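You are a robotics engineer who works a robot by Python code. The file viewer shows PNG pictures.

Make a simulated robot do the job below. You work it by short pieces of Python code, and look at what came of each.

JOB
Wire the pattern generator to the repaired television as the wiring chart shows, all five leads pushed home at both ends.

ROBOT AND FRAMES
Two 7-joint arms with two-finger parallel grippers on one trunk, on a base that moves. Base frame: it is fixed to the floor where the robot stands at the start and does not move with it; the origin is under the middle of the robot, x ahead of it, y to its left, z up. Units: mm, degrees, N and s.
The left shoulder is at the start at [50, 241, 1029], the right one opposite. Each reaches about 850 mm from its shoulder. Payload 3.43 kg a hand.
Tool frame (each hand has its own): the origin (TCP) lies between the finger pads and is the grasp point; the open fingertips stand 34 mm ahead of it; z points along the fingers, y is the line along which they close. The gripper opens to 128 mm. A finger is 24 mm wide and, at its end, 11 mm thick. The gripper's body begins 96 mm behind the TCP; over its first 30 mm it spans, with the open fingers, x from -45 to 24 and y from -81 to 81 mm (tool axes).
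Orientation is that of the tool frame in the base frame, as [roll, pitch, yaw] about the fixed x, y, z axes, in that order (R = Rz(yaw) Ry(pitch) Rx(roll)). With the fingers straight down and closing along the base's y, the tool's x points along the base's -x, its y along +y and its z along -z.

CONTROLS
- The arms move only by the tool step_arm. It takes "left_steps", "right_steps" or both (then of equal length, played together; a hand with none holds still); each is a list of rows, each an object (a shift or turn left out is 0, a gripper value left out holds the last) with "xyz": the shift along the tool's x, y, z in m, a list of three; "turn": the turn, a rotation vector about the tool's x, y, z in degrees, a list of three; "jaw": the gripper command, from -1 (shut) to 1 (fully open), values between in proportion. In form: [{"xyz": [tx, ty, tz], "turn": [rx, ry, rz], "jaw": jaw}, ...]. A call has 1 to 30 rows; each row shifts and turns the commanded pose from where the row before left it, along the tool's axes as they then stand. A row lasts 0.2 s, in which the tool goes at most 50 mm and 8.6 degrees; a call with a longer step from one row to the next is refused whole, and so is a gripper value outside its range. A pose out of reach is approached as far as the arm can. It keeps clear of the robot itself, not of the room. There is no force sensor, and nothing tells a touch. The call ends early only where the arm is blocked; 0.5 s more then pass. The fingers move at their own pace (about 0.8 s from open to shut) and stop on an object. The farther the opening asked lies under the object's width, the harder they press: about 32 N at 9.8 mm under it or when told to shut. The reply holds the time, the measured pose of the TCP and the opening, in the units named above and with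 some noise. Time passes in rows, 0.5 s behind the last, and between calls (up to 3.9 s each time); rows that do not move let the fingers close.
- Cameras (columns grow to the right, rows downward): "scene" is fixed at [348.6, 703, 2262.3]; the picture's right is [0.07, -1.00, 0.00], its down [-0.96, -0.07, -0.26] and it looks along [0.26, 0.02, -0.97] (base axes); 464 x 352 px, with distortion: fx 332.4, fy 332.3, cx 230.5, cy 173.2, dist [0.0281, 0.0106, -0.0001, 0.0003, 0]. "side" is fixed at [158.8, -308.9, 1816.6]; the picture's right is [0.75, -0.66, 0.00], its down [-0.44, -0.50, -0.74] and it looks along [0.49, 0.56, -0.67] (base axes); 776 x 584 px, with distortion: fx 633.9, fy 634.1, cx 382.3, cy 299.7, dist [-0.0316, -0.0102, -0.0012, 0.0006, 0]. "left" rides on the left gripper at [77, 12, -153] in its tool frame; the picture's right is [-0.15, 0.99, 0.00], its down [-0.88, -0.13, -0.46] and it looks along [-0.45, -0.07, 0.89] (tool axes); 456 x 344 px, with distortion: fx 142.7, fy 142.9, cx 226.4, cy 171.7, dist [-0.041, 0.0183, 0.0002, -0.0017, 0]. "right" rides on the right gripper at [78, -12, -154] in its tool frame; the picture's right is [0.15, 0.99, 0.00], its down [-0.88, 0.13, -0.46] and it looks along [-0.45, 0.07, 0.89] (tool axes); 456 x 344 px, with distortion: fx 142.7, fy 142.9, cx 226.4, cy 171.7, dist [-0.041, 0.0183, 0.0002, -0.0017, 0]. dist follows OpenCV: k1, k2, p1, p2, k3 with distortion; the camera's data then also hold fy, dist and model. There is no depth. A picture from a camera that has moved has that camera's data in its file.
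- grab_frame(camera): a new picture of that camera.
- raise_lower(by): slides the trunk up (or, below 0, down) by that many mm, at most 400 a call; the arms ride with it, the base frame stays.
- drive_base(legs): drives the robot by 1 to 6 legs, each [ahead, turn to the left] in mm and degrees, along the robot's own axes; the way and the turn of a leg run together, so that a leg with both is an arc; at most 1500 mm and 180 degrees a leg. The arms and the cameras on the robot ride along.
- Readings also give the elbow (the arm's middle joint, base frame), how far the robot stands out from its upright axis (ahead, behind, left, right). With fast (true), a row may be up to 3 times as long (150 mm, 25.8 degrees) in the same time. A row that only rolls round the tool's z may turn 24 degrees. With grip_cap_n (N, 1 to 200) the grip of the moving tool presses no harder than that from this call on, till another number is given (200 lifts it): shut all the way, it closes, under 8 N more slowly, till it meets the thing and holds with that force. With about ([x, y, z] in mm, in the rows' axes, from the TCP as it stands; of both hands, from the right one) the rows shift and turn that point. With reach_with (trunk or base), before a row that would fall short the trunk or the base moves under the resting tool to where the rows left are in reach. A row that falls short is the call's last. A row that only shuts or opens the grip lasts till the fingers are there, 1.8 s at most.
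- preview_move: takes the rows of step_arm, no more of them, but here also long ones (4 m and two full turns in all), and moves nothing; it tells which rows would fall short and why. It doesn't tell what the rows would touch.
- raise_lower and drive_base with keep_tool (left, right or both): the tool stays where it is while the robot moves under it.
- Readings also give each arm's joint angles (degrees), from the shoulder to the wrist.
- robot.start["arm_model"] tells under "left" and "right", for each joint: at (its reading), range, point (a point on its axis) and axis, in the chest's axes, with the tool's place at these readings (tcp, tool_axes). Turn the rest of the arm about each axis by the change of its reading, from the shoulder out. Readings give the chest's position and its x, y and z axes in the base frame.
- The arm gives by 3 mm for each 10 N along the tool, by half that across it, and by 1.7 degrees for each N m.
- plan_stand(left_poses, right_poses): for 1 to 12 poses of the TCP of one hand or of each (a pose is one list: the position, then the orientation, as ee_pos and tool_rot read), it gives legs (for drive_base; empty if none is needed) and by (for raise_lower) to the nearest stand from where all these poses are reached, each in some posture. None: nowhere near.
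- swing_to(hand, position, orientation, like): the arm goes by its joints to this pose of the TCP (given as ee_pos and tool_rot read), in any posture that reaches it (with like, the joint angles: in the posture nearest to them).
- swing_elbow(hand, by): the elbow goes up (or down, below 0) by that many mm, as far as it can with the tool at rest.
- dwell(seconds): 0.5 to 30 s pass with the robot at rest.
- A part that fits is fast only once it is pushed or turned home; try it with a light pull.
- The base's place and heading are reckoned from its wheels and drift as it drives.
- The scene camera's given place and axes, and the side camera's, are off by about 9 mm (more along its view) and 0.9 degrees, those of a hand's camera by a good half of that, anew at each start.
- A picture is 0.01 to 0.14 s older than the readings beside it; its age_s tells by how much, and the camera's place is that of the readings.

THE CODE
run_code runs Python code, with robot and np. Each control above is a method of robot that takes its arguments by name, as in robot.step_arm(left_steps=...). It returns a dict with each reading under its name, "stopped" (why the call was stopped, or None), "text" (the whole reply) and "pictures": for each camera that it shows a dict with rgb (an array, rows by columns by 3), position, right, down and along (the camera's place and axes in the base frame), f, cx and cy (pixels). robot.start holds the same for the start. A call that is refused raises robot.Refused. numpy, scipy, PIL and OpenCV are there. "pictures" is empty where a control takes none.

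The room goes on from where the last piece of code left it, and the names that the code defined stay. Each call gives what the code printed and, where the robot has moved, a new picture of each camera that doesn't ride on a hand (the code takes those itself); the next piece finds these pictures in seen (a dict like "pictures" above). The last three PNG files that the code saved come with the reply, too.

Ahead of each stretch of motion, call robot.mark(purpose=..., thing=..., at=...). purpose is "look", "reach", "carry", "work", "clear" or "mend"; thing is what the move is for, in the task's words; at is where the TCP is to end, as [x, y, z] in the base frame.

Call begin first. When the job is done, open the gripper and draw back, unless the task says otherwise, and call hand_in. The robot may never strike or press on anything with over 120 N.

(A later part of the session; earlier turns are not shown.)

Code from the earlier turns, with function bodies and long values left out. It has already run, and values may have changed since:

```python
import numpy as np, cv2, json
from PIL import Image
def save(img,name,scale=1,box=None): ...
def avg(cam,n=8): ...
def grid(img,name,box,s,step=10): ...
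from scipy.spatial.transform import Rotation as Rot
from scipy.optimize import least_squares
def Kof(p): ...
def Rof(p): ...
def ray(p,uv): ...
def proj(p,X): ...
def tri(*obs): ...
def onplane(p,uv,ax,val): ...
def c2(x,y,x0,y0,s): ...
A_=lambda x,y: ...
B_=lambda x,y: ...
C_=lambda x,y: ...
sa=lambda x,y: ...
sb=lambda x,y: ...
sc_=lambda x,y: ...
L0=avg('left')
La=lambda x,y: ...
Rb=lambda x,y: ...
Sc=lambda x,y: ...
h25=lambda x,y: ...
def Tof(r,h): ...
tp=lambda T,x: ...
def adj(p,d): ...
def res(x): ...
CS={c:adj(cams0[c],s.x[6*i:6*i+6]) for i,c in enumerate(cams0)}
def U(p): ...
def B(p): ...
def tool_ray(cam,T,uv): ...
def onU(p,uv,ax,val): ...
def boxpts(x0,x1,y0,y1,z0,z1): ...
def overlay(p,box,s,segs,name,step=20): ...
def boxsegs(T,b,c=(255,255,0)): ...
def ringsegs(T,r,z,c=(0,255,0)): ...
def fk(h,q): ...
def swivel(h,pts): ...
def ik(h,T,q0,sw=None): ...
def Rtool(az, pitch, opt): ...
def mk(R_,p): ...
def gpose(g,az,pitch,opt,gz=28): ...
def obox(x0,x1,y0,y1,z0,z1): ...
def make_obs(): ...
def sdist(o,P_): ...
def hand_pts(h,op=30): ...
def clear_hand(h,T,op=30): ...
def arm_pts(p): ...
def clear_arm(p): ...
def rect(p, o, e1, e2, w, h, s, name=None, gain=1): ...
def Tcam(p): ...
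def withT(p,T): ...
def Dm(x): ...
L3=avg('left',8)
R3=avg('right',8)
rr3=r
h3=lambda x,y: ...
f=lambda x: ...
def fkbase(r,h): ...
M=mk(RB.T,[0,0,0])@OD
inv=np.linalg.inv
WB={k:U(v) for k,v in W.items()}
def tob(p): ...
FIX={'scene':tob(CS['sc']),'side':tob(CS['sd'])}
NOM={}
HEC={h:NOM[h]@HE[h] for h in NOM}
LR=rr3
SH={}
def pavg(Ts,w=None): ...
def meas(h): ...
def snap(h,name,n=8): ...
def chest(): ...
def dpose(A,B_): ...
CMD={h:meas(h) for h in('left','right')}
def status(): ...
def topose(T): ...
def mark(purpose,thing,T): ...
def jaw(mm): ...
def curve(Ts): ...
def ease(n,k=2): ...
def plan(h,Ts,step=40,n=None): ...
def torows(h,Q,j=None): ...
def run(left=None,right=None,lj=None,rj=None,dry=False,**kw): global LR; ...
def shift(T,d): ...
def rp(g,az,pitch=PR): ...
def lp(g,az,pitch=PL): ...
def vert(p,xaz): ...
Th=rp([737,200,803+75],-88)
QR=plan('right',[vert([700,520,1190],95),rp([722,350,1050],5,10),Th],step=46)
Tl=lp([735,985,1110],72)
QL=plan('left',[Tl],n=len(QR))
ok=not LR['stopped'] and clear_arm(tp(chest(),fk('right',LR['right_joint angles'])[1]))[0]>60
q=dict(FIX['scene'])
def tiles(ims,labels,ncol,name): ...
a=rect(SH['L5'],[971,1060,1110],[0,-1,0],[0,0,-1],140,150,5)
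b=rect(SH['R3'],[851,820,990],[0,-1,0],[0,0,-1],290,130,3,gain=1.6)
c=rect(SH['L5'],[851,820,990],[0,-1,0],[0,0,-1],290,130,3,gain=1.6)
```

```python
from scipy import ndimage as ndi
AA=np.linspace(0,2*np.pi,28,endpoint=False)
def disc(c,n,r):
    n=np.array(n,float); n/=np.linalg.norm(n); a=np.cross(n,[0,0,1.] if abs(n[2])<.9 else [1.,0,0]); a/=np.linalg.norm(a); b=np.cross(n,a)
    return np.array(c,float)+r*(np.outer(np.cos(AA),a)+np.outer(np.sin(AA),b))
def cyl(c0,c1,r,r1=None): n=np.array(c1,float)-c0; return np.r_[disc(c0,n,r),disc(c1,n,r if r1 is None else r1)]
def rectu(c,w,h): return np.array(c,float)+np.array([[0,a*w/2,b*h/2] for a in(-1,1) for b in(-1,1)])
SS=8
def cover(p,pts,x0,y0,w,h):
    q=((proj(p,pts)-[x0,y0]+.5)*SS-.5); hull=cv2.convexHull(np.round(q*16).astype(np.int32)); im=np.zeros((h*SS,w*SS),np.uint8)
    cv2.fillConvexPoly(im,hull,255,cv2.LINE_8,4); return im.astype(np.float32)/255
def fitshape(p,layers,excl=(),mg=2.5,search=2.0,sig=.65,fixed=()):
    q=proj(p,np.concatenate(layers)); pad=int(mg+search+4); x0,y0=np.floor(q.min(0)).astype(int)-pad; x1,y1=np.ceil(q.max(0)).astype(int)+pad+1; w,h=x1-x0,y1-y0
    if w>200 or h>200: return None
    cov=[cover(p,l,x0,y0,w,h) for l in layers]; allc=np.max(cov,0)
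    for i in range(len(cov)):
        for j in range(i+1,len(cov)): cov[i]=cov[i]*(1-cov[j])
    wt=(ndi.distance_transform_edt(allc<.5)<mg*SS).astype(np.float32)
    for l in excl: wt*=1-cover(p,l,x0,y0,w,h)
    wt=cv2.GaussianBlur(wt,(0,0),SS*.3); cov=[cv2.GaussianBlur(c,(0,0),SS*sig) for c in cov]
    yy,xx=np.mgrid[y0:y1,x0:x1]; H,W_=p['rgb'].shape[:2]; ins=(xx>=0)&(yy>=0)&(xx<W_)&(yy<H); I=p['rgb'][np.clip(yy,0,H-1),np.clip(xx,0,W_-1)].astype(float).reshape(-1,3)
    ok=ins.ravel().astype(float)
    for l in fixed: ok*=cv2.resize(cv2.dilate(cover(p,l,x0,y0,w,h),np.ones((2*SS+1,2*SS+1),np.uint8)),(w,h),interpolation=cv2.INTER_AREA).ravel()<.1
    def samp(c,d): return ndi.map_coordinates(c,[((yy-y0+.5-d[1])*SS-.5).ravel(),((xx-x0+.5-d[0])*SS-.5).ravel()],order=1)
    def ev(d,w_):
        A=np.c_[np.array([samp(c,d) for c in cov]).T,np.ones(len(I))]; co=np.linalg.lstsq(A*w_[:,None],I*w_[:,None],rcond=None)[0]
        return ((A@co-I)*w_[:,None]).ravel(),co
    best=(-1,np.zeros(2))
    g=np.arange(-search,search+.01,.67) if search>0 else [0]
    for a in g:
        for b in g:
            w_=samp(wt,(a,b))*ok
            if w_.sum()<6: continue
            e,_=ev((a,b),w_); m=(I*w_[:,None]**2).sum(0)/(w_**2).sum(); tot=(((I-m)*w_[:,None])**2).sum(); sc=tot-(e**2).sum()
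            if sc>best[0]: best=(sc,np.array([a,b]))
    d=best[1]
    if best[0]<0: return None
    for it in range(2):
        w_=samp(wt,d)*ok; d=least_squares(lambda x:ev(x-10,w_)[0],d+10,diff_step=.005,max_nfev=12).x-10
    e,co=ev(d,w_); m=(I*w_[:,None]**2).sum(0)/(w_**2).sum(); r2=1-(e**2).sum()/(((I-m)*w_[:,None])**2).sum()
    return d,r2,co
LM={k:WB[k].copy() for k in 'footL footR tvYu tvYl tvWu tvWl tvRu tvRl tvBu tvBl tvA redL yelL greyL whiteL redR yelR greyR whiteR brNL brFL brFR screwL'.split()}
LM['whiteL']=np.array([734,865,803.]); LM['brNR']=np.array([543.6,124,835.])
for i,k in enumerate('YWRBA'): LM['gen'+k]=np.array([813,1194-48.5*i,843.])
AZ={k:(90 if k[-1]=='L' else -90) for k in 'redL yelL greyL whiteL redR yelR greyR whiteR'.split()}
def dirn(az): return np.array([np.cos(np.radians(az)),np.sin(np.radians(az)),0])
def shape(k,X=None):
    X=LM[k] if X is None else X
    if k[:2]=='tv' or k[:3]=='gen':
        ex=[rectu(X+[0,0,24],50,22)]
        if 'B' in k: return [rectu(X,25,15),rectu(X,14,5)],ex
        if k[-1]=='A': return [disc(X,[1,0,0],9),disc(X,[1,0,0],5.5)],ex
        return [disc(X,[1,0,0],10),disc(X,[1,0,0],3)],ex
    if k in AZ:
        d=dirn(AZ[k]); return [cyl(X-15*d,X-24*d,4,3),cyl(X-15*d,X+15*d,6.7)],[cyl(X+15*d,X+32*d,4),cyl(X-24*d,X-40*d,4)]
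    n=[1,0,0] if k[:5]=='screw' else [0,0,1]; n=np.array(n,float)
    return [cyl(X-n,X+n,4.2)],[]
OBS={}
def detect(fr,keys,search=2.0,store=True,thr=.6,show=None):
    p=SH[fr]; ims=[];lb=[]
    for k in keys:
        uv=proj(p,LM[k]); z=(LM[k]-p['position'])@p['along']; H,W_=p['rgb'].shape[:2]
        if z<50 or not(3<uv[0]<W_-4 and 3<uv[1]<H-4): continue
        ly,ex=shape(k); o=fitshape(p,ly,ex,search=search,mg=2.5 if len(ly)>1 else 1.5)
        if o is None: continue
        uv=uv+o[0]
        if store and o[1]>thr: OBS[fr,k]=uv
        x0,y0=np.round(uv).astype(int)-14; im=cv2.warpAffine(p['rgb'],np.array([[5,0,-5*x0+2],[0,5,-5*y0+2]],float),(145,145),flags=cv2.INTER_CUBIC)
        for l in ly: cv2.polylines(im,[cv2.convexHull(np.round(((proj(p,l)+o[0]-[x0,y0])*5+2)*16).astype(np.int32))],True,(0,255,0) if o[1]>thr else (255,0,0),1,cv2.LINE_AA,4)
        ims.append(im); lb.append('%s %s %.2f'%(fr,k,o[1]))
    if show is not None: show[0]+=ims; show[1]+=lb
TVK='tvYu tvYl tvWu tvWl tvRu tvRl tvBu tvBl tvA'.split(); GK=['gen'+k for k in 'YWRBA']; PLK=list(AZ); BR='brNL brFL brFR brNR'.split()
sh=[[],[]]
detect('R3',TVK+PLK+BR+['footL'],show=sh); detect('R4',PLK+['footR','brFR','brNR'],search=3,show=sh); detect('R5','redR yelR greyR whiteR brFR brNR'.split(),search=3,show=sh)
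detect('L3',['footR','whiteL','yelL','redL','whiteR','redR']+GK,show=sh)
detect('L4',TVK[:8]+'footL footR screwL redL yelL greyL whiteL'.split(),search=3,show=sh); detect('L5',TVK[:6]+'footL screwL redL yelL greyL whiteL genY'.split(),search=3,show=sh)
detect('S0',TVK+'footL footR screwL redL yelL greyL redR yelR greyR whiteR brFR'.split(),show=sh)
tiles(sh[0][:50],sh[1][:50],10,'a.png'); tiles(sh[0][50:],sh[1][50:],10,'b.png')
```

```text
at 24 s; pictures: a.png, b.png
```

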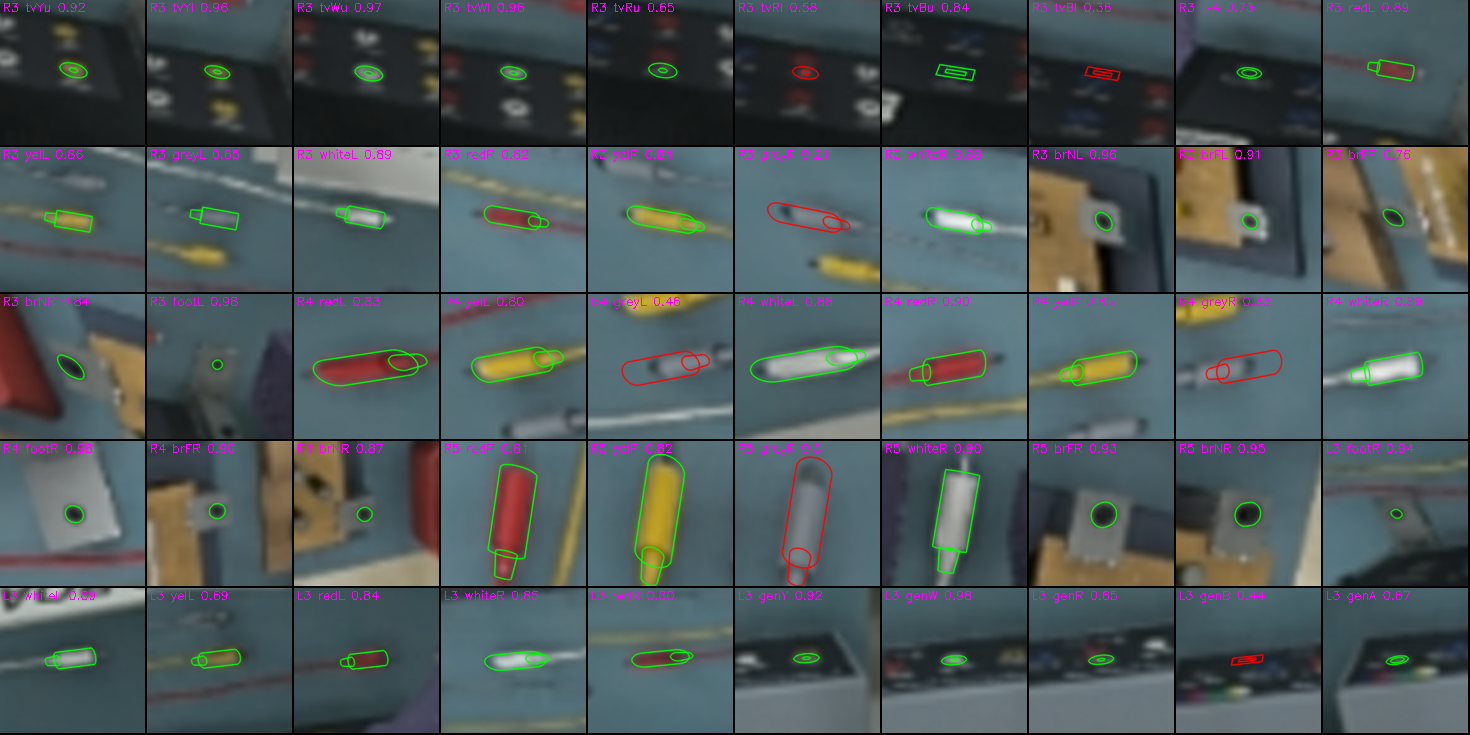

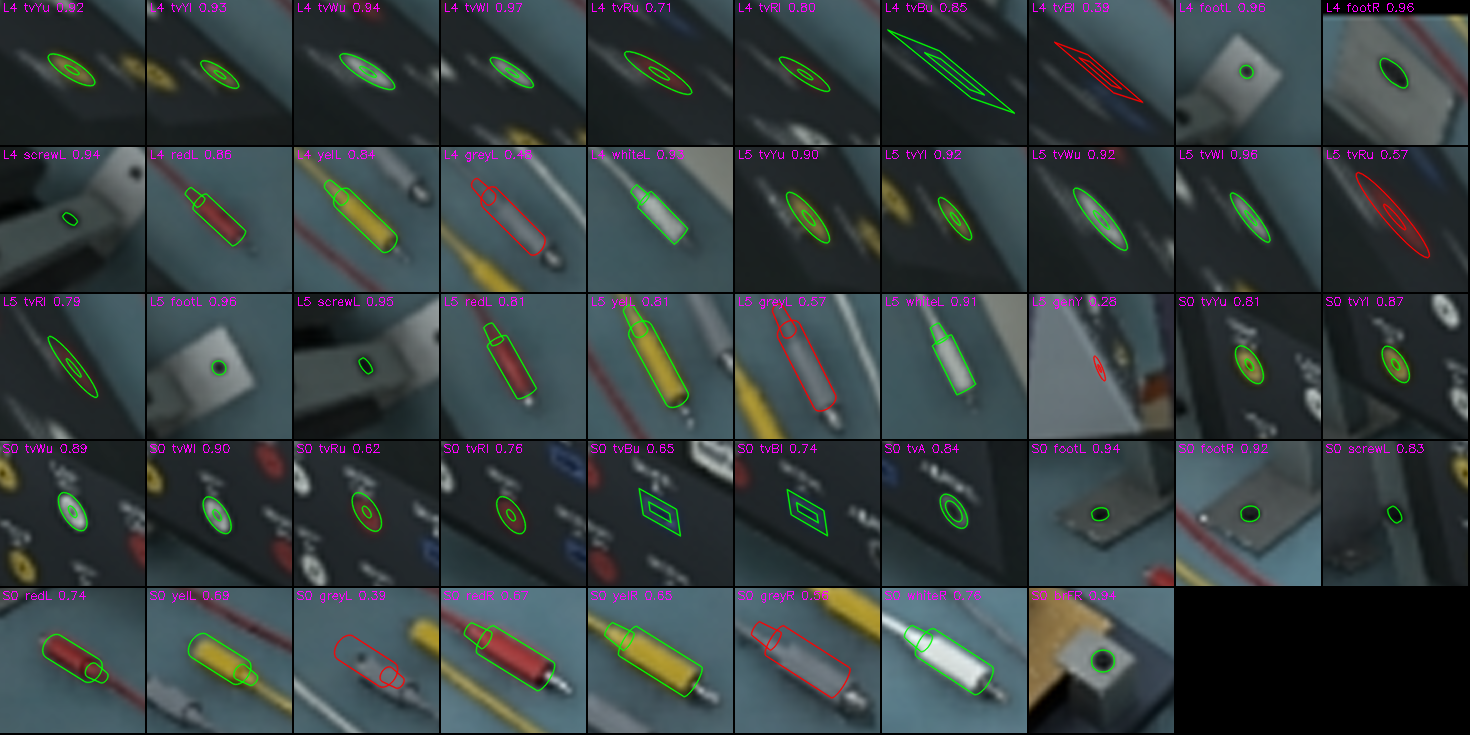

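```python
FO=[('right',(-15.2,),(213.3,149.0)),('right',(15.2,),(236.2,153.0)),('right',(64,),h25(675,397)),('right',(-64,),h25(447,363)),
    ('left',(64,),h25(677,372)),('left',(-64,),h25(461,403)),('left',(15.1,),h3(711,458)),('left',(-15.1,),h3(648,467))]
def dT(d): return mk(Rot.from_rotvec(np.radians(d[3:6])).as_matrix(),d[:3])
def wadj(T,d): return mk(Rot.from_rotvec(np.radians(d[3:6])).as_matrix()@T[:3,:3],T[:3,3]+d[:3])
SIG={}; BAX={}
def ba(verbose=True):
    global HEC,TIPX
    frs=sorted({f for f,k in OBS if SH[f]['h'] in NOM}); ks=sorted({k for f,k in OBS}); fi={f:i for i,f in enumerate(frs)}; ki={k:i for i,k in enumerate(ks)}
    by={}
    for (f,k),uv in OBS.items(): by.setdefault(f,[]).append((ki[k],uv,SIG.get((f,k),.3 if k in AZ else .2)))
    by={f:(np.array([a[0] for a in v]),np.array([a[1] for a in v]),np.array([a[2] for a in v])) for f,v in by.items()}
    n0=25; n1=n0+6*len(frs); X0=np.array([LM[k] for k in ks])
    def cams(x):
        he={'left':NOM['left']@dT(x[:6]),'right':NOM['right']@dT(x[6:12])}
        Tc={f:wadj(SH[f]['T'],x[n0+6*i:n0+6*i+6])@he[SH[f]['h']] for f,i in fi.items()}
        fx={'side':wadj(Tcam(tob(CS['sd'])),x[12:18]),'scene':wadj(Tcam(tob(CS['sc'])),x[18:24])}
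        for f in by:
            if f not in Tc: Tc[f]=fx[SH[f]['h']]
        return he,Tc,fx
    def idx(names): return [ki[k] for k in names if k in ki]
    def res(x):
        he,Tc,fx=cams(x); X=X0+x[n1:].reshape(-1,3); r=[]
        for f,(i,uv,sg) in by.items(): r.append(((np.atleast_2d(proj(withT(SH[f],Tc[f]),X[i]))-uv)/sg[:,None]).ravel())
        for h,(y,),uv in FO: r.append((proj(withT(L0,he[h]),[11+x[24],y,34])-uv)/.5)
        r+=[(x[:12].reshape(2,6)/[3.5,3.5,3.5,.35,.35,.35]).ravel(),(x[12:24].reshape(2,6)/[6,6,6,.4,.4,.4]).ravel(),x[24:25],(x[n0:n1].reshape(-1,6)/[.5,.5,.5,.08,.08,.08]).ravel(),x[n1:]/30]
        for grp in('tvYl tvWl tvRl tvBl tvA','tvYu tvWu tvRu tvBu',' '.join(GK),'redL yelL whiteL redR yelR whiteR','footL footR',' '.join(BR)):
            i=idx(grp.split())
            if len(i)>1: r.append((X[i,2]-X[i,2].mean())/(.3 if 'red' in grp else .1))
        for a,b in zip(TVK[0:8:2],TVK[1:8:2]):
            if a in ki and b in ki: r.append((X[ki[a],:2]-X[ki[b],:2])/.1)
        for grp in(['tvYl','tvWl','tvRl','tvBl','tvA'],GK):
            i=idx(grp)
            if len(i)==5: r.append((np.diff(X[i,:2],2,axis=0)/.1).ravel())
        return np.concatenate(r)
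    x0=np.zeros(n1+X0.size); x0[:25]=BAX.get('g',0)
    for f,i in fi.items(): x0[n0+6*i:n0+6*i+6]=BAX.get(f,0)
    s=least_squares(res,x0,loss='soft_l1',max_nfev=25,x_scale='jac'); x=s.x; he,Tc,fx=cams(x); HEC=he; TIPX=11+x[24]; BAX['g']=x[:25]
    cov=np.linalg.pinv(s.jac.T@s.jac); sd=np.sqrt(np.diag(cov))
    for h in fx: FIX[h]=withT(FIX[h],fx[h])
    for f in SH:
        h=SH[f]['h']; SH[f]=withT(SH[f],Tc[f] if f in Tc else (fx[h] if h in fx else SH[f]['T']@he[h]))
    for f,i in fi.items(): BAX[f]=x[n0+6*i:n0+6*i+6]
    for k,i in ki.items(): LM[k]=X0[i]+x[n1+3*i:n1+3*i+3]
    print('cost',round(s.cost,1),len(s.fun),'tipx',round(TIPX,2))
    if verbose:
        for j,h in enumerate(he): print(h,he[h][:3,3],x[6*j:6*j+6],'sd',sd[6*j:6*j+6])
        for f in frs[-40:]: print(f,BAX[f],'rms',np.sqrt(np.mean([(proj(SH[f],LM[k])-uv)**2 for (g,k),uv in OBS.items() if g==f])).round(2))
        for k,i in ki.items(): print(k,LM[k],sd[n1+3*i:n1+3*i+3])
    print('outliers',[(f,k,(proj(SH[f],LM[k])-uv).round(1).tolist()) for (f,k),uv in OBS.items() if np.abs(proj(SH[f],LM[k])-uv).max()>.7])
OBS.pop(('R3','greyL'),None)
import time; t0=time.time(); ba(); print(time.time()-t0)
```

```text
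cost 66.0 360 tipx 11.61
left [  81.27   12.24 -162.72] [  0.     0.59 -10.62   0.33  -0.32   0.01] sd [0.67 0.96 1.49 0.13 0.12 0.1 ]
right [  75.8   -10.12 -154.04] [ 1.13  2.29  0.79 -0.06  0.73  0.03] sd [0.58 0.9  1.23 0.12 0.09 0.1 ]
L3 [ 0.03  0.19 -0.05 -0.   -0.01  0.01] rms 0.36
L4 [ 0.    0.19  0.04 -0.02 -0.02 -0.01] rms 0.22
L5 [-0.11 -0.2   0.04 -0.01  0.03 -0.01] rms 0.11
R3 [-0.   -0.17 -0.05 -0.   -0.03 -0.03] rms 0.45
R4 [ 0.24 -0.34  0.01 -0.04 -0.04  0.02] rms 0.28
R5 [-0.15  0.27  0.03  0.01  0.01 -0.  ] rms 0.04
brFL [643.56 349.04 836.08] [0.83 0.93 1.51]
brFR [643.79 128.93 836.08] [0.7  0.85 1.51]
brNL [543.87 349.56 836.08] [0.8  0.91 1.51]
brNR [544.32 128.97 836.07] [0.86 0.9  1.51]
footL [833.38 867.97 802.72] [0.83 0.7  1.62]
footR [833.17 488.36 802.73] [0.63 0.61 1.61]
genA [815.98 999.07 843.57] [ 5.49  3.04 13.93]
genR [ 818.2  1096.04  843.57] [ 5.56  1.17 13.93]
genW [ 810.93 1141.4   843.57] [ 5.39  1.4  13.93]
genY [ 814.66 1189.18  843.57] [ 5.49  2.36 13.93]
redL [816.71 786.9  803.95] [0.8  0.8  1.69]
redR [816.78 129.13 804.16] [0.78 0.97 1.73]
screwL [860.57 868.14 875.61] [0.86 0.65 1.7 ]
tvA [848.45 578.7  891.82] [0.62 0.62 1.48]
tvBl [848.33 628.59 891.82] [0.58 0.55 1.48]
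tvBu [848.33 628.66 946.82] [0.59 0.56 1.42]
tvRl [848.2  678.46 891.86] [0.58 0.53 1.48]
tvRu [848.21 678.46 946.92] [0.58 0.53 1.42]
tvWl [848.07 728.36 891.84] [0.6  0.53 1.48]
tvWu [848.05 728.36 946.86] [0.61 0.54 1.42]
tvYl [847.96 778.27 891.83] [0.66 0.55 1.48]
tvYu [847.98 778.28 946.89] [0.66 0.55 1.42]
whiteL [732.97 862.91 804.9 ] [0.79 0.8  1.64]
whiteR [733.72 202.03 804.89] [0.68 0.8  1.65]
yelL [789.99 673.04 805.07] [0.71 0.68 1.59]
yelR [790.85  14.03 804.66] [0.84 1.13 1.59]
outliers [('R3', 'tvRu', [-0.1, -2.5]), ('R4', 'redL', [-1.0, 0.2]), ('L3', 'redR', [-1.3, 0.4]), ('L4', 'tvBu', [-0.9, -0.4]), ('S0', 'tvRu', [0.2, 0.7]), ('S0', 'yelL', [0.7, 0.7])]
16.61404848098755
at 24 s; pictures: none, as the robot has not moved
```

```python
def fitmodel(ps,fn,x0,steps,mg=2.5,sig=.6,its=6,prior=None,name=None,zoom=12):
    # fn(x)->(layers,excluded shapes) or, per picture, fn(x,p)
    if isinstance(ps,dict): ps=[ps]
    x=np.array(x0,float); steps=np.array(steps,float); call=(lambda x,p:fn(x,p)) if fn.__code__.co_argcount==2 else (lambda x,p:fn(x))
    for it in range(its):
        ctx=[]
        for p in ps:
            ly,ex=call(x,p); q=proj(p,np.concatenate(ly)); H,W_=p['rgb'].shape[:2]
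            a=np.maximum(np.floor(q.min(0)).astype(int)-7,0); b=np.minimum(np.ceil(q.max(0)).astype(int)+8,[W_,H]); w,h=b-a; bx=(a[0],a[1],w,h)
            wt=(ndi.distance_transform_edt(np.max([cover(p,l,*bx) for l in ly],0)<.5)<mg*SS).astype(np.float32)
            for l in ex: wt*=1-cv2.dilate(cover(p,l,*bx),np.ones((SS+1,SS+1),np.uint8))
            ctx.append((p,bx,cv2.resize(wt,(w,h),interpolation=cv2.INTER_AREA).ravel(),p['rgb'][a[1]:b[1],a[0]:b[0]].astype(float).reshape(-1,3)))
        def res(x):
            out=[]
            for p,bx,wt,I in ctx:
                cov=[cover(p,l,*bx) for l in call(x,p)[0]]
                for i in range(len(cov)):
                    for j in range(i+1,len(cov)): cov[i]=cov[i]*(1-cov[j])
                A=np.array([cv2.resize(cv2.GaussianBlur(c,(0,0),SS*sig*.85),bx[2:],interpolation=cv2.INTER_AREA).ravel() for c in cov]+[np.ones(len(I))]).T
                co=np.linalg.lstsq(A*wt[:,None],I*wt[:,None],rcond=None)[0]; out.append(((A@co-I)*wt[:,None]).ravel()/12)
            if prior is not None: out.append((x-x0)/np.array(prior))
            return np.concatenate(out)
        r0=res(x); J=np.array([(res(x+d)-res(x-d))/2 for d in np.diag(steps)]).T
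        dx=-np.linalg.solve(J.T@J+1e-3*np.eye(len(x)),J.T@r0); dx=dx/max(1,np.abs(dx).max()/4); x=x+dx*steps
        if np.abs(dx).max()<.05: break
    if name:
        ims=[]
        for p,bx,wt,I in ctx:
            x0_,y0,w,h=bx; im=cv2.resize(np.ascontiguousarray(p['rgb'][y0:y0+h,x0_:x0_+w]),None,fx=zoom,fy=zoom,interpolation=cv2.INTER_CUBIC); raw=im.copy()
            ly,ex=call(x,p)
            for l,c in [(l,(0,255,0)) for l in ly]+[(l,(255,0,0)) for l in ex]: cv2.polylines(im,[cv2.convexHull(np.round(((proj(p,l)-[x0_,y0]+.5)*zoom-.5)*16).astype(np.int32))],True,c,1,cv2.LINE_AA,4)
            ims+=[raw,im]
        tiles(ims,['']*len(ims),min(4,len(ims)),name)
    return x
def rca(c,az,r=6.2,Lb=28,el=0):
    d=dirn(az)*np.cos(np.radians(el))+[0,0,np.sin(np.radians(el))]; c=np.array(c,float)
    return [cyl(c-(Lb/2+8)*d,c-(Lb/2+22)*d,2.2),cyl(c-Lb/2*d,c-(Lb/2+9)*d,3.8,3.2),cyl(c+Lb/2*d,c+(Lb/2+13)*d,2.2),cyl(c-Lb/2*d,c+Lb/2*d,r)]
for k in('whiteR','yelR','redR'):
    for fr in('R5','R4','S0'):
        x=fitmodel(SH[fr],lambda x:(rca([x[0],x[1],804.7],x[2],x[3],x[4]),[]),[*LM[k][:2],-90,6.3,29],[.4,.4,1.5,.25,.5],name='a.png' if(k,fr)==('whiteR','R5') else 'b.png' if (k,fr)==('yelR','R5') else None,mg=1.5)
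        print(k,fr,x)
```

```text
whiteR R5 [733.82 203.56 -90.41   5.27  30.69]
whiteR R4 [733.91 203.42 -90.41   4.94  28.97]
whiteR S0 [733.79 204.95 -88.44   4.99  26.19]
yelR R5 [790.8   15.14 -89.81   5.26  27.74]
yelR R4 [790.69  14.1  -89.85   5.33  24.99]
yelR S0 [791.01  15.31 -89.25   4.78  28.13]
redR R5 [816.74 129.25 -89.17   5.73  28.63]
redR R4 [817.01 130.45 -89.13   6.02  29.8 ]
redR S0 [816.53 128.6  -88.67   5.47  28.46]
at 24 s; pictures: a.png, b.png
```

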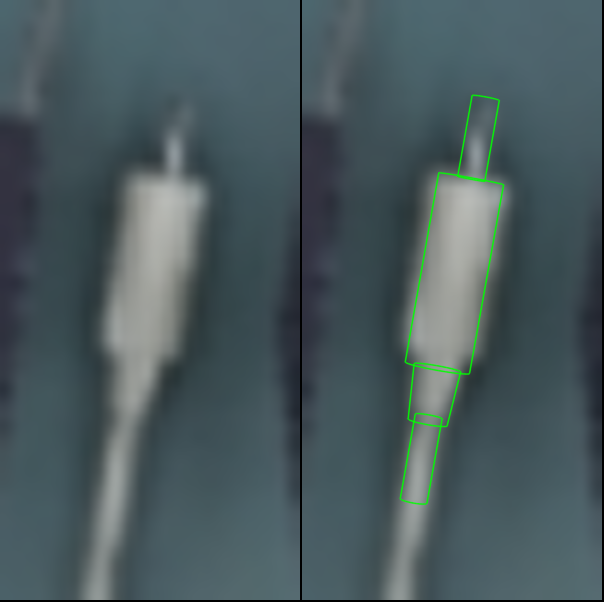

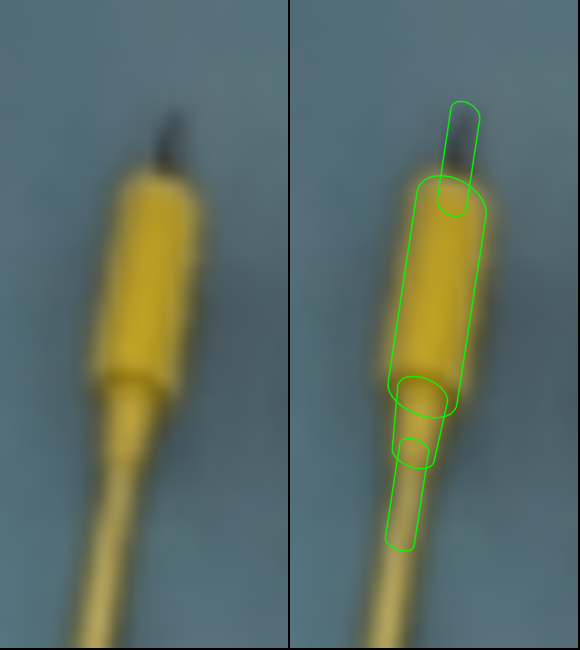

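```python
def top(p,u0,u1,v0,v1,z=802,s=5,name='a.png',step=20,marks=(),gain=1.3):
    im=rect(p,[u1,v1,z],[0,-1,0],[-1,0,0],v1-v0,u1-u0,s,gain=gain)
    for v in range(int(v0//step+1)*step,int(v1),step):
        X=int((v1-v)*s); cv2.line(im,(X,0),(X,8),(255,255,0),1); cv2.putText(im,str(v),(X-12,20),0,.4,(255,255,0),1)
    for u in range(int(u0//step+1)*step,int(u1),step):
        Y=int((u1-u)*s); cv2.line(im,(0,Y),(8,Y),(255,255,0),1); cv2.putText(im,str(u),(10,Y+4),0,.4,(255,255,0),1)
    for m in marks:
        q=np.c_[(v1-m[:,1])*s,(u1-m[:,0])*s]; cv2.polylines(im,[cv2.convexHull(np.round(q*16).astype(np.int32))],True,(0,255,0),1,cv2.LINE_AA,4)
    if name: Image.fromarray(im).save(name)
    return im
def feet(T,op): return [tp(T,boxpts(-12,12,a*op/2,a*(op/2+11),34,34)) for a in(-1,1)]
Tg=rp([731.5,208.3,804],-90.4)
top(SH['R4'],690,830,100,300,801,6,marks=feet(Tg,21))
```

```text
at 24 s; pictures: a.png
```

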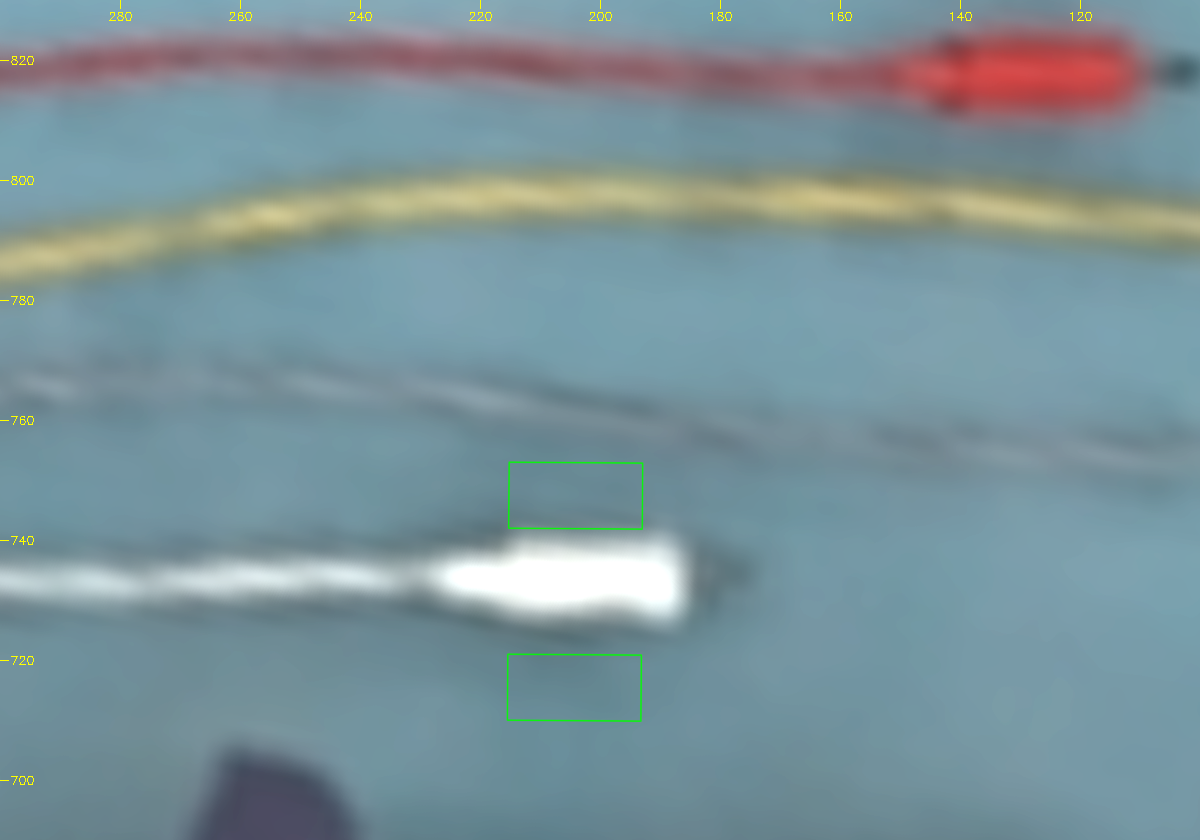

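```python
Tg=rp([733.8,208.3,803.5],-90.4)
def descend(h,T,step=22):
    f,Ln=curve([CMD[h],T]); n=max(3,int(np.ceil(Ln/step))+2); t=np.arange(1,n+1)/n; return [f(x) for x in 1-(1-np.minimum(t,1))**2*(1+.6*t)]
mark('reach','white lead',Tg)
run(right=descend('right',Tg),rj={0:22}); status(); snap('right','R6')
grid(SH['R6']['rgb'],'a.png',(190,125,265,195),14,5); save(SH['R6']['rgb'],'r.png',2.5)
```

```text
t 25.5 stopped None chest [ 312.13  604.01 1220.9 ] [("right joints allow a turn about the tool's z of", [20.0, -320.0])]
left [ 735.29  985.63 1136.71] err [-0.01 -0.28 -0.77  0.25  0.12 -0.14] op 30.2 
   q [-23.  133.8  21.4  95.9 131.1 -79.6  89. ] sw 36 (188, 'wall') (65, 'sign')
right [734.65 218.12 835.53] err [ 0.79  1.14  2.53 -0.07 -0.04  0.09] op 22.0 
   q [  90.8   56.8 -123.2  104.3 -112.3   76.6  147.1] sw 22 (157, 'board') (35, 'board')
at 26 s; pictures: scene, side, a.png, r.png
```

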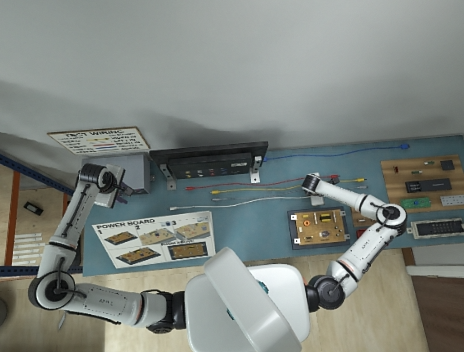

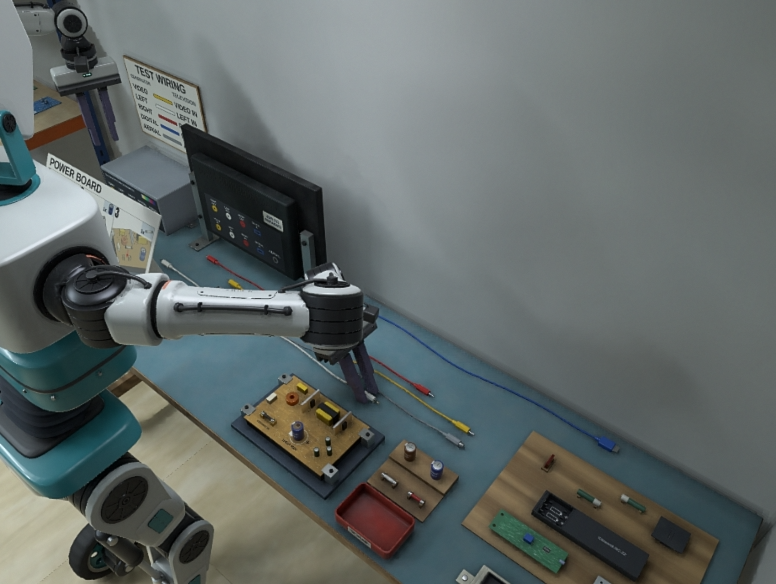

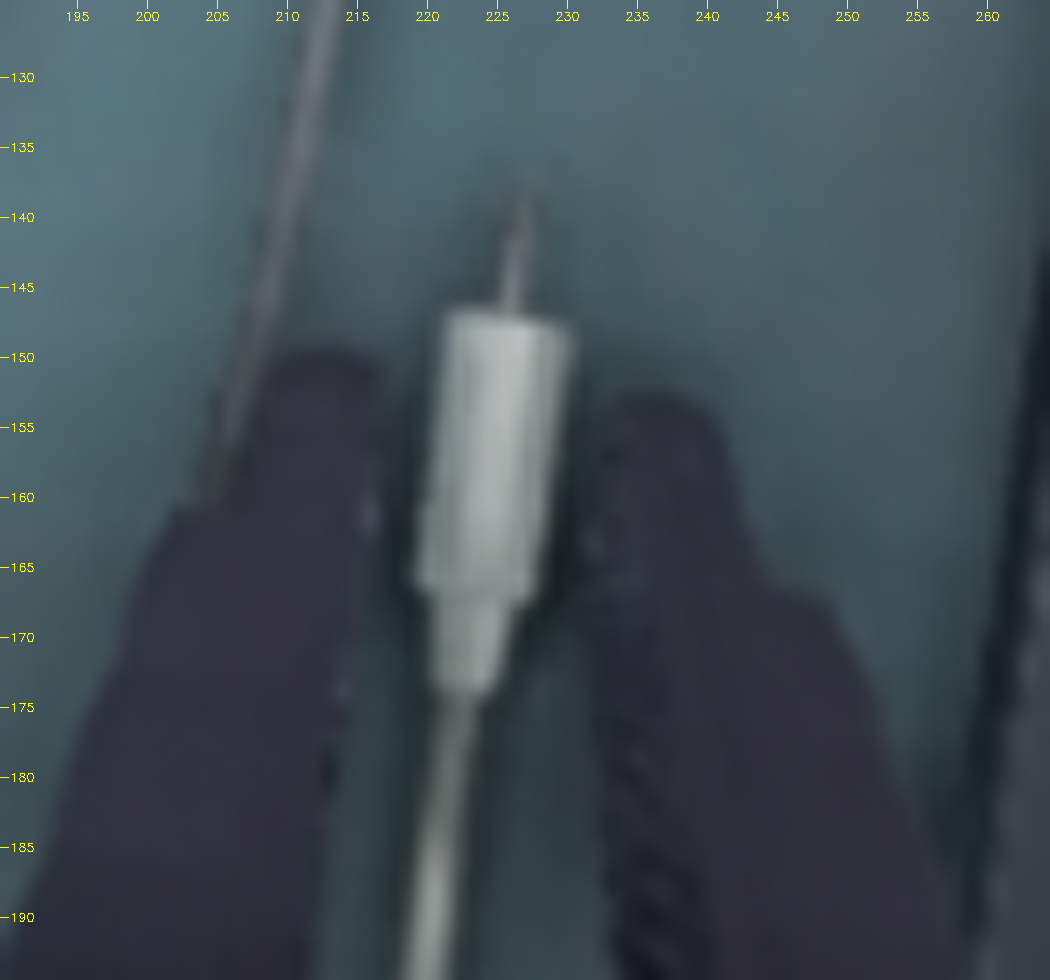

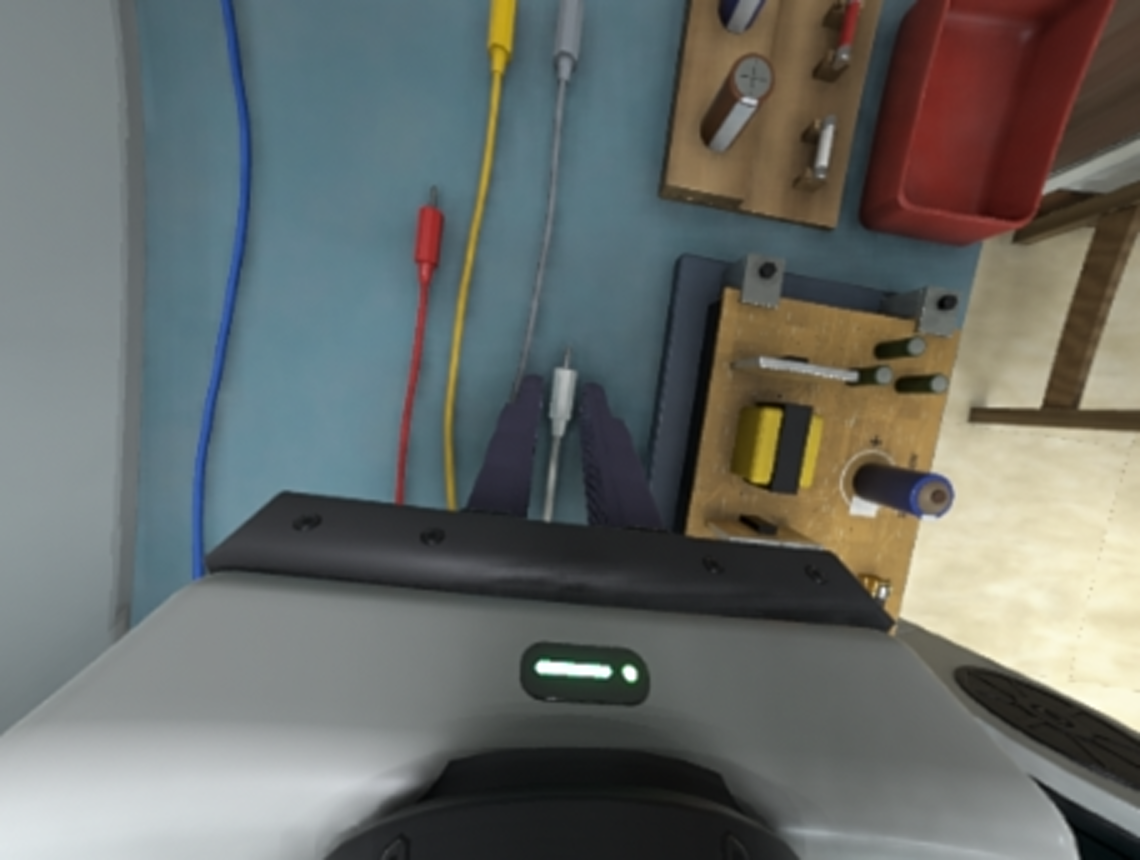

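```python
detect('R6','redR whiteR brFR brNR'.split(),search=2)
def grip(h,mm,**kw):
    global LR
    LR=robot.step_arm(**{h+'_steps':[{'jaw':jaw(mm)}]},**kw)
mark('reach','white lead',CMD['right'])
grip('right',0); status(); snap('right','R7')
grid(SH['R7']['rgb'],'a.png',(190,125,265,195),14,5)
C=chest(); Tq=rp([625,20,1125],-95,45); q,e=ik('right',inv(C)@Tq,np.array(LR['right_joint angles']),22); print(q,e)
for Tl,sw in((lp([680,520,1000],78),35),(lp([660,560,1100],78),35)):
    qh,e=ik('left',inv(C)@Tl,np.array([90,0,-120,80,100,-60,150.]),sw); print(qh,e)
    q0=np.array(LR['left_joint angles'])
    for t in np.linspace(0,1,11):
        T,p,_=fk('left',q0+(qh-q0)*t); print((C@T)[:3,3],(C@T)[:3,2],clear_hand('left',C@T,30),clear_arm(tp(C,p)))
```

```text
t 26.3 stopped None chest [ 312.25  604.1  1220.8 ] [("right joints allow a turn about the tool's z of", [20.0, -320.0])]
left [ 735.29  985.81 1136.56] err [-0.01 -0.1  -0.92  0.2   0.14 -0.14] op 30.2 
   q [-23.  133.7  21.4  95.9 131.1 -79.6  89. ] sw 36 (188, 'wall') (64, 'sign')
right [733.79 218.58 835.69] err [-0.07  1.6   2.7  -0.17  0.02  0.11] op 10.8 
   q [  90.8   56.7 -123.2  104.3 -112.3   76.7  147.2] sw 22 (157, 'board') (39, 'board')
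[ 152.01   77.29 -145.    109.86 -115.4   113.    114.57] 71.50512868780586
[ 117.84   -5.04 -110.2    90.41  120.29  -67.82  160.88] 2.428900851584348e-13
[ 734.9   987.21 1136.37] [-0.01 -0.03 -1.  ] (64, 'sign') (188, 'wall')
[ 714.09 1049.9  1129.32] [ 0.1  -0.2  -0.97] (47, 'sign') (237, 'wall')
[ 704.39 1065.77 1094.13] [ 0.2  -0.39 -0.9 ] (27, 'sign') (203, 'sign')
[ 717.39 1031.91 1053.28] [ 0.24 -0.58 -0.78] (23, 'sign') (138, 'sign')
[ 746.14  954.64 1029.19] [ 0.2  -0.73 -0.65] (19, 'sign') (73, 'sign')
[ 771.28  848.32 1031.56] [ 0.08 -0.83 -0.55] (38, 'sign') (40, 'sign')
[ 774.12  732.53 1052.69] [-0.09 -0.85 -0.52] (11, 'housing') (36, 'sign')
[ 749.13  628.07 1073.21] [-0.24 -0.76 -0.6 ] (36, 'housing') (55, 'sign')
[ 708.86  552.57 1075.04] [-0.3  -0.59 -0.75] (72, 'housing') (103, 'sign')
[ 678.15  516.56 1054.44] [-0.23 -0.33 -0.92] (102, 'housing') (168, 'sign')
[ 680.2   520.94 1027.48] [-0.01 -0.03 -1.  ] (115, 'housing') (197, 'sign')
[ 128.33    4.51 -103.23   95.94  128.57  -76.89  158.98] 2.3495512304526705e-13
[ 734.9   987.21 1136.37] [-0.01 -0.03 -1.  ] (64, 'sign') (188, 'wall')
[ 712.41 1042.64 1141.35] [ 0.11 -0.2  -0.97] (55, 'sign') (239, 'wall')
[ 701.51 1055.8  1121.4 ] [ 0.21 -0.39 -0.9 ] (33, 'sign') (227, 'sign')
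[ 712.09 1025.79 1097.13] [ 0.25 -0.58 -0.78] (35, 'sign') (176, 'sign')
[ 737.    958.67 1088.1 ] [ 0.21 -0.74 -0.64] (52, 'sign') (123, 'sign')
[ 758.42  866.42 1101.94] [ 0.1  -0.83 -0.54] (67, 'housing') (93, 'sign')
[ 759.59  764.93 1130.8 ] [-0.07 -0.85 -0.52] (62, 'screen') (85, 'sign')
[ 735.59  671.2  1157.  ] [-0.21 -0.77 -0.6 ] (89, 'sign') (96, 'sign')
[ 697.21  600.31 1164.51] [-0.27 -0.59 -0.76] (121, 'sign') (147, 'sign')
[ 665.58  562.46 1150.03] [-0.2  -0.34 -0.92] (137, 'sign') (209, 'sign')
[ 660.2   560.94 1127.48] [-0.01 -0.03 -1.  ] (121, 'sign') (254, 'sign')
at 26 s; pictures: scene, side, a.png
```

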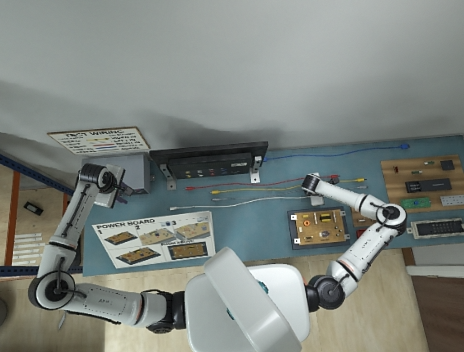

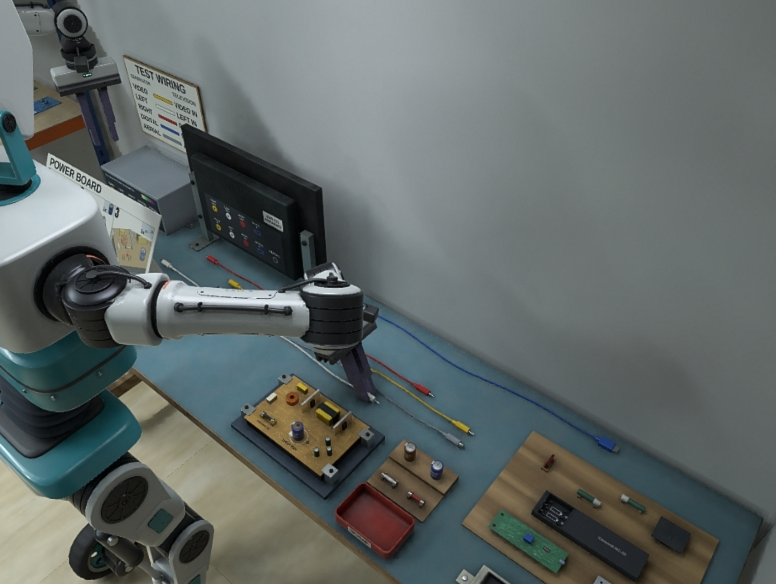

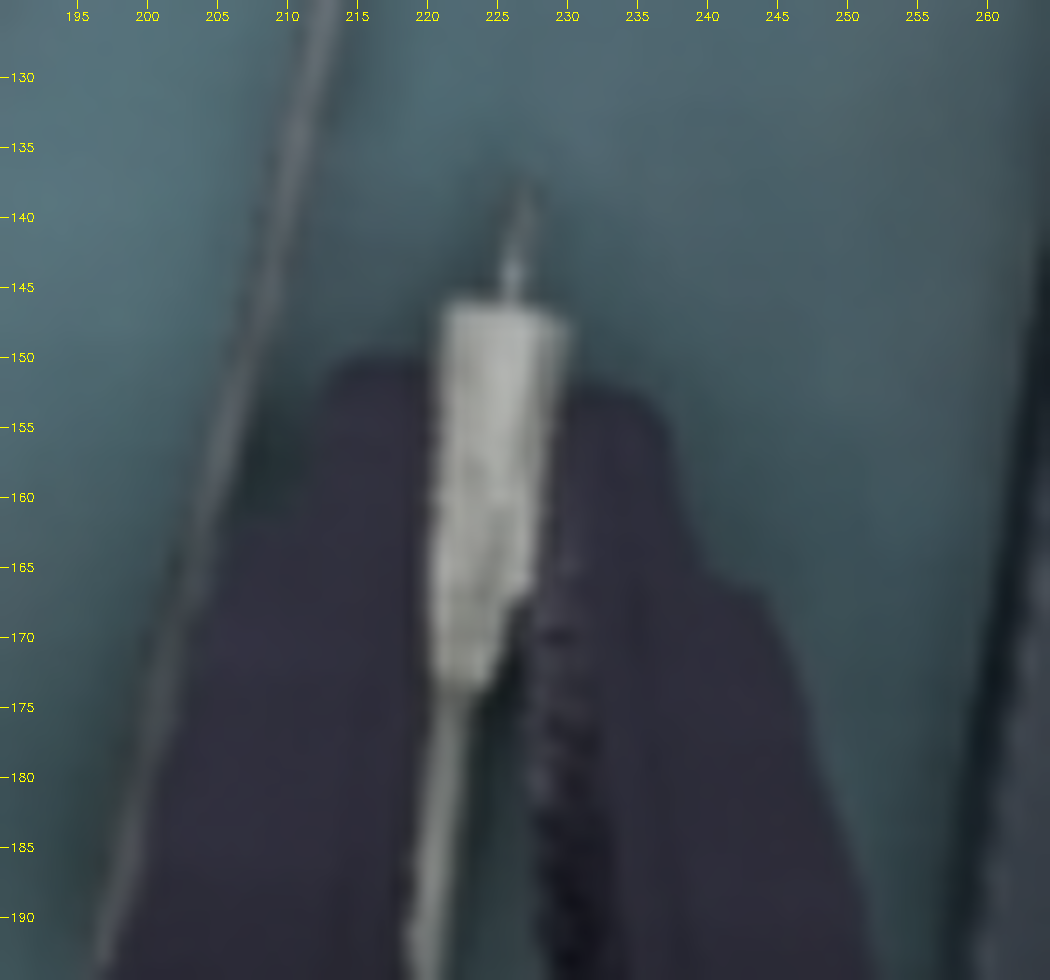

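```python
for g,az,pt in(([640,0,1100],-90,22),([660,-10,1100],-75,22),([640,-30,1060],-85,22),([640,10,1130],-70,15)):
    q,e=ik('right',inv(C)@rp(g,az,pt),np.array(LR['right_joint angles']),25); print(g,az,pt,q,round(e,1))
QL=plan('left',[lp([715,760,1110],75),lp([680,520,980],78)]); run(left=QL,dry=True)
QR=plan('right',[rp([725,170,880],-88),rp([650,-20,1080],-80)],step=32); run(right=QR,dry=True)
```

```text
[640, 0, 1100] -90 22 [ 19.78 122.89 -23.2  105.56 -82.28  83.81  95.67] 0.0
[660, -10, 1100] -75 22 [ 21.37 123.11 -25.71 104.15 -82.09  77.44  79.26] 0.0
[640, -30, 1060] -85 22 [ 23.55 119.82 -32.67 104.29 -87.14  77.01  89.  ] 0.0
[640, 10, 1130] -70 15 [ 24.38 127.47 -26.1  101.22 -70.11  80.77  67.12] 0.0
left 15 rows; least clearance (30, 'sign')
left hand would fall short: row 8, 9, 10, 11, 12, 13, 14, 15 (row 8: joint 1, 2 at its end (1 is at the shoulder); short by 3.0 mm and 0.0 degrees; another posture of the arm reaches the last pose; with reach_with the robot looks for a place from which the rows are in reach)
right 14 rows; least clearance (28, 'board')
every row is in reach
at 26 s; pictures: scene, side
```

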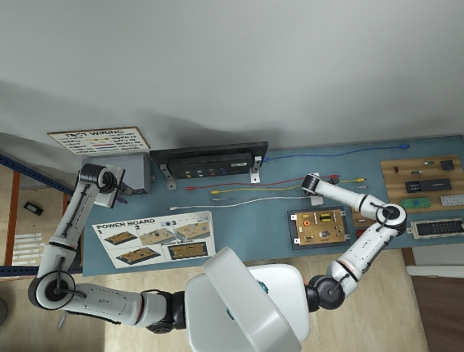

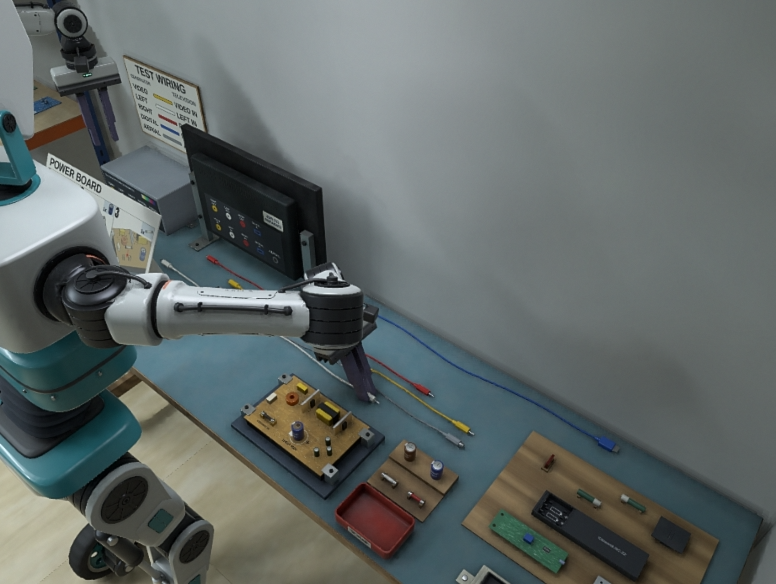

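```python
def prev(h,Ts):
    print(robot.preview_move(**{h+'_steps':torows(h,Ts)})['text'][:300])
for g in([660,-70,1080],[680,-100,1030],[690,-120,1000]):
    prev('right',[rp([725,170,880],-88),rp(g,-80),rp([700,60,960],-80),rp([750,420,960],-30),rp([790,640,930],0),rp([808,728,892],0),rp([828,778,892],0)])
    print(ik('right',inv(C)@rp(g,-80),np.array(LR['right_joint angles']),15))
```

```text
right hand would fall short: row 7 (row 7: the arm would meet the robot's body; short by 9.0 mm and 0.0 degrees; the last pose is in reach with the trunk moved by -50.0 mm; with reach_with the robot looks for a place from which the rows are in reach)
(array([ 26.02, 112.69, -28.2 ,  93.14, -91.05,  82.92,  75.87]), np.float64(3.087908028705323e-13))
right hand would fall short: row 7 (row 7: the arm would meet the robot's body; short by 9.0 mm and 0.0 degrees; the last pose is in reach with the trunk moved by -50.0 mm; with reach_with the robot looks for a place from which the rows are in reach)
(array([ 19.13, 106.05, -26.44,  85.6 , -95.48,  77.99,  73.65]), np.float64(5.910300527610812e-13))
right hand would fall short: row 7 (row 7: the arm would meet the robot's body; short by 9.0 mm and 0.0 degrees; the last pose is in reach with the trunk moved by -50.0 mm; with reach_with the robot looks for a place from which the rows are in reach)
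(array([ 11.34, 102.09, -21.36,  79.7 , -97.43,  74.89,  71.36]), np.float64(1.845796419959776e-12))
at 26 s; pictures: scene, side
```

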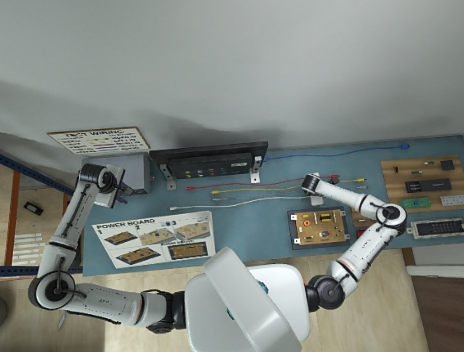

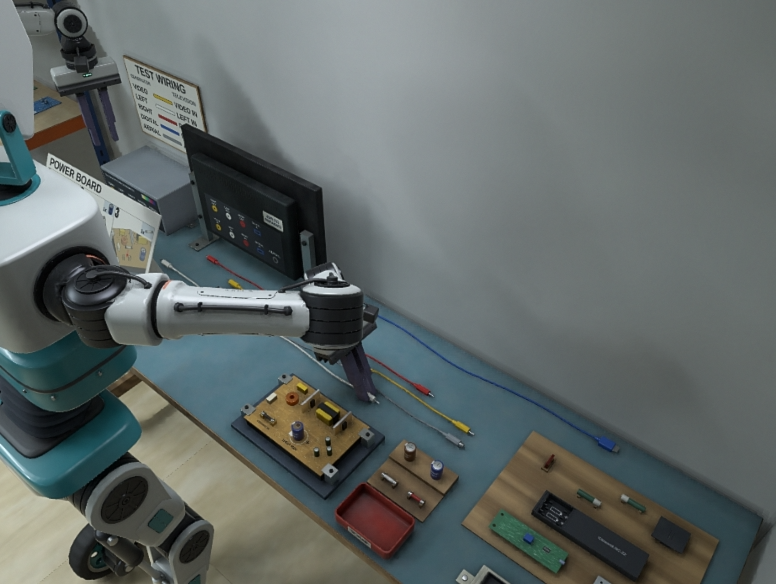

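```python
QR=plan('right',[rp([728,180,860],-89),rp([665,-70,1060],-80)],step=30)
QL=plan('left',[lp([690,930,1195],74)],n=len(QR))
mark('carry','white lead',QR[-1])
run(left=QL,right=QR); status(); snap('right','R8'); snap('left','L8'); snap('scene','C8',4); snap('side','S8',4)
grid(SH['R8']['rgb'],'a.png',(190,125,265,195),10,5); top(SH['C8'],560,900,100,900,802,1.7,'b.png',50); save(SH['L8']['rgb'],'l.png',2.5)
```

```text
t 29.9 stopped None chest [ 312.18  603.09 1224.4 ] [("left joints allow a turn about the tool's z of", [290.0, -80.0]), ("right joints allow a turn about the tool's z of", [100.0, -240.0])]
left [ 690.52  931.62 1221.84] err [ 0.25  0.7  -0.64  0.26 -0.07 -0.1 ] op 30.2 
   q [-14.5 133.9  31.8 100.5 135.2 -91.4 101.5] sw 29 (234, 'wall') (125, 'sign')
right [ 666.09  -64.73 1089.12] err [ 2.59 -3.28 -0.37  0.26  0.16  0.04] op 10.8 
   q [ 119.2   96.7 -100.4   92.6 -114.3  103.    71.4] sw -16 (276, 'wall') (239, 'wall')
at 30 s; pictures: scene, side, a.png, b.png, l.png
```

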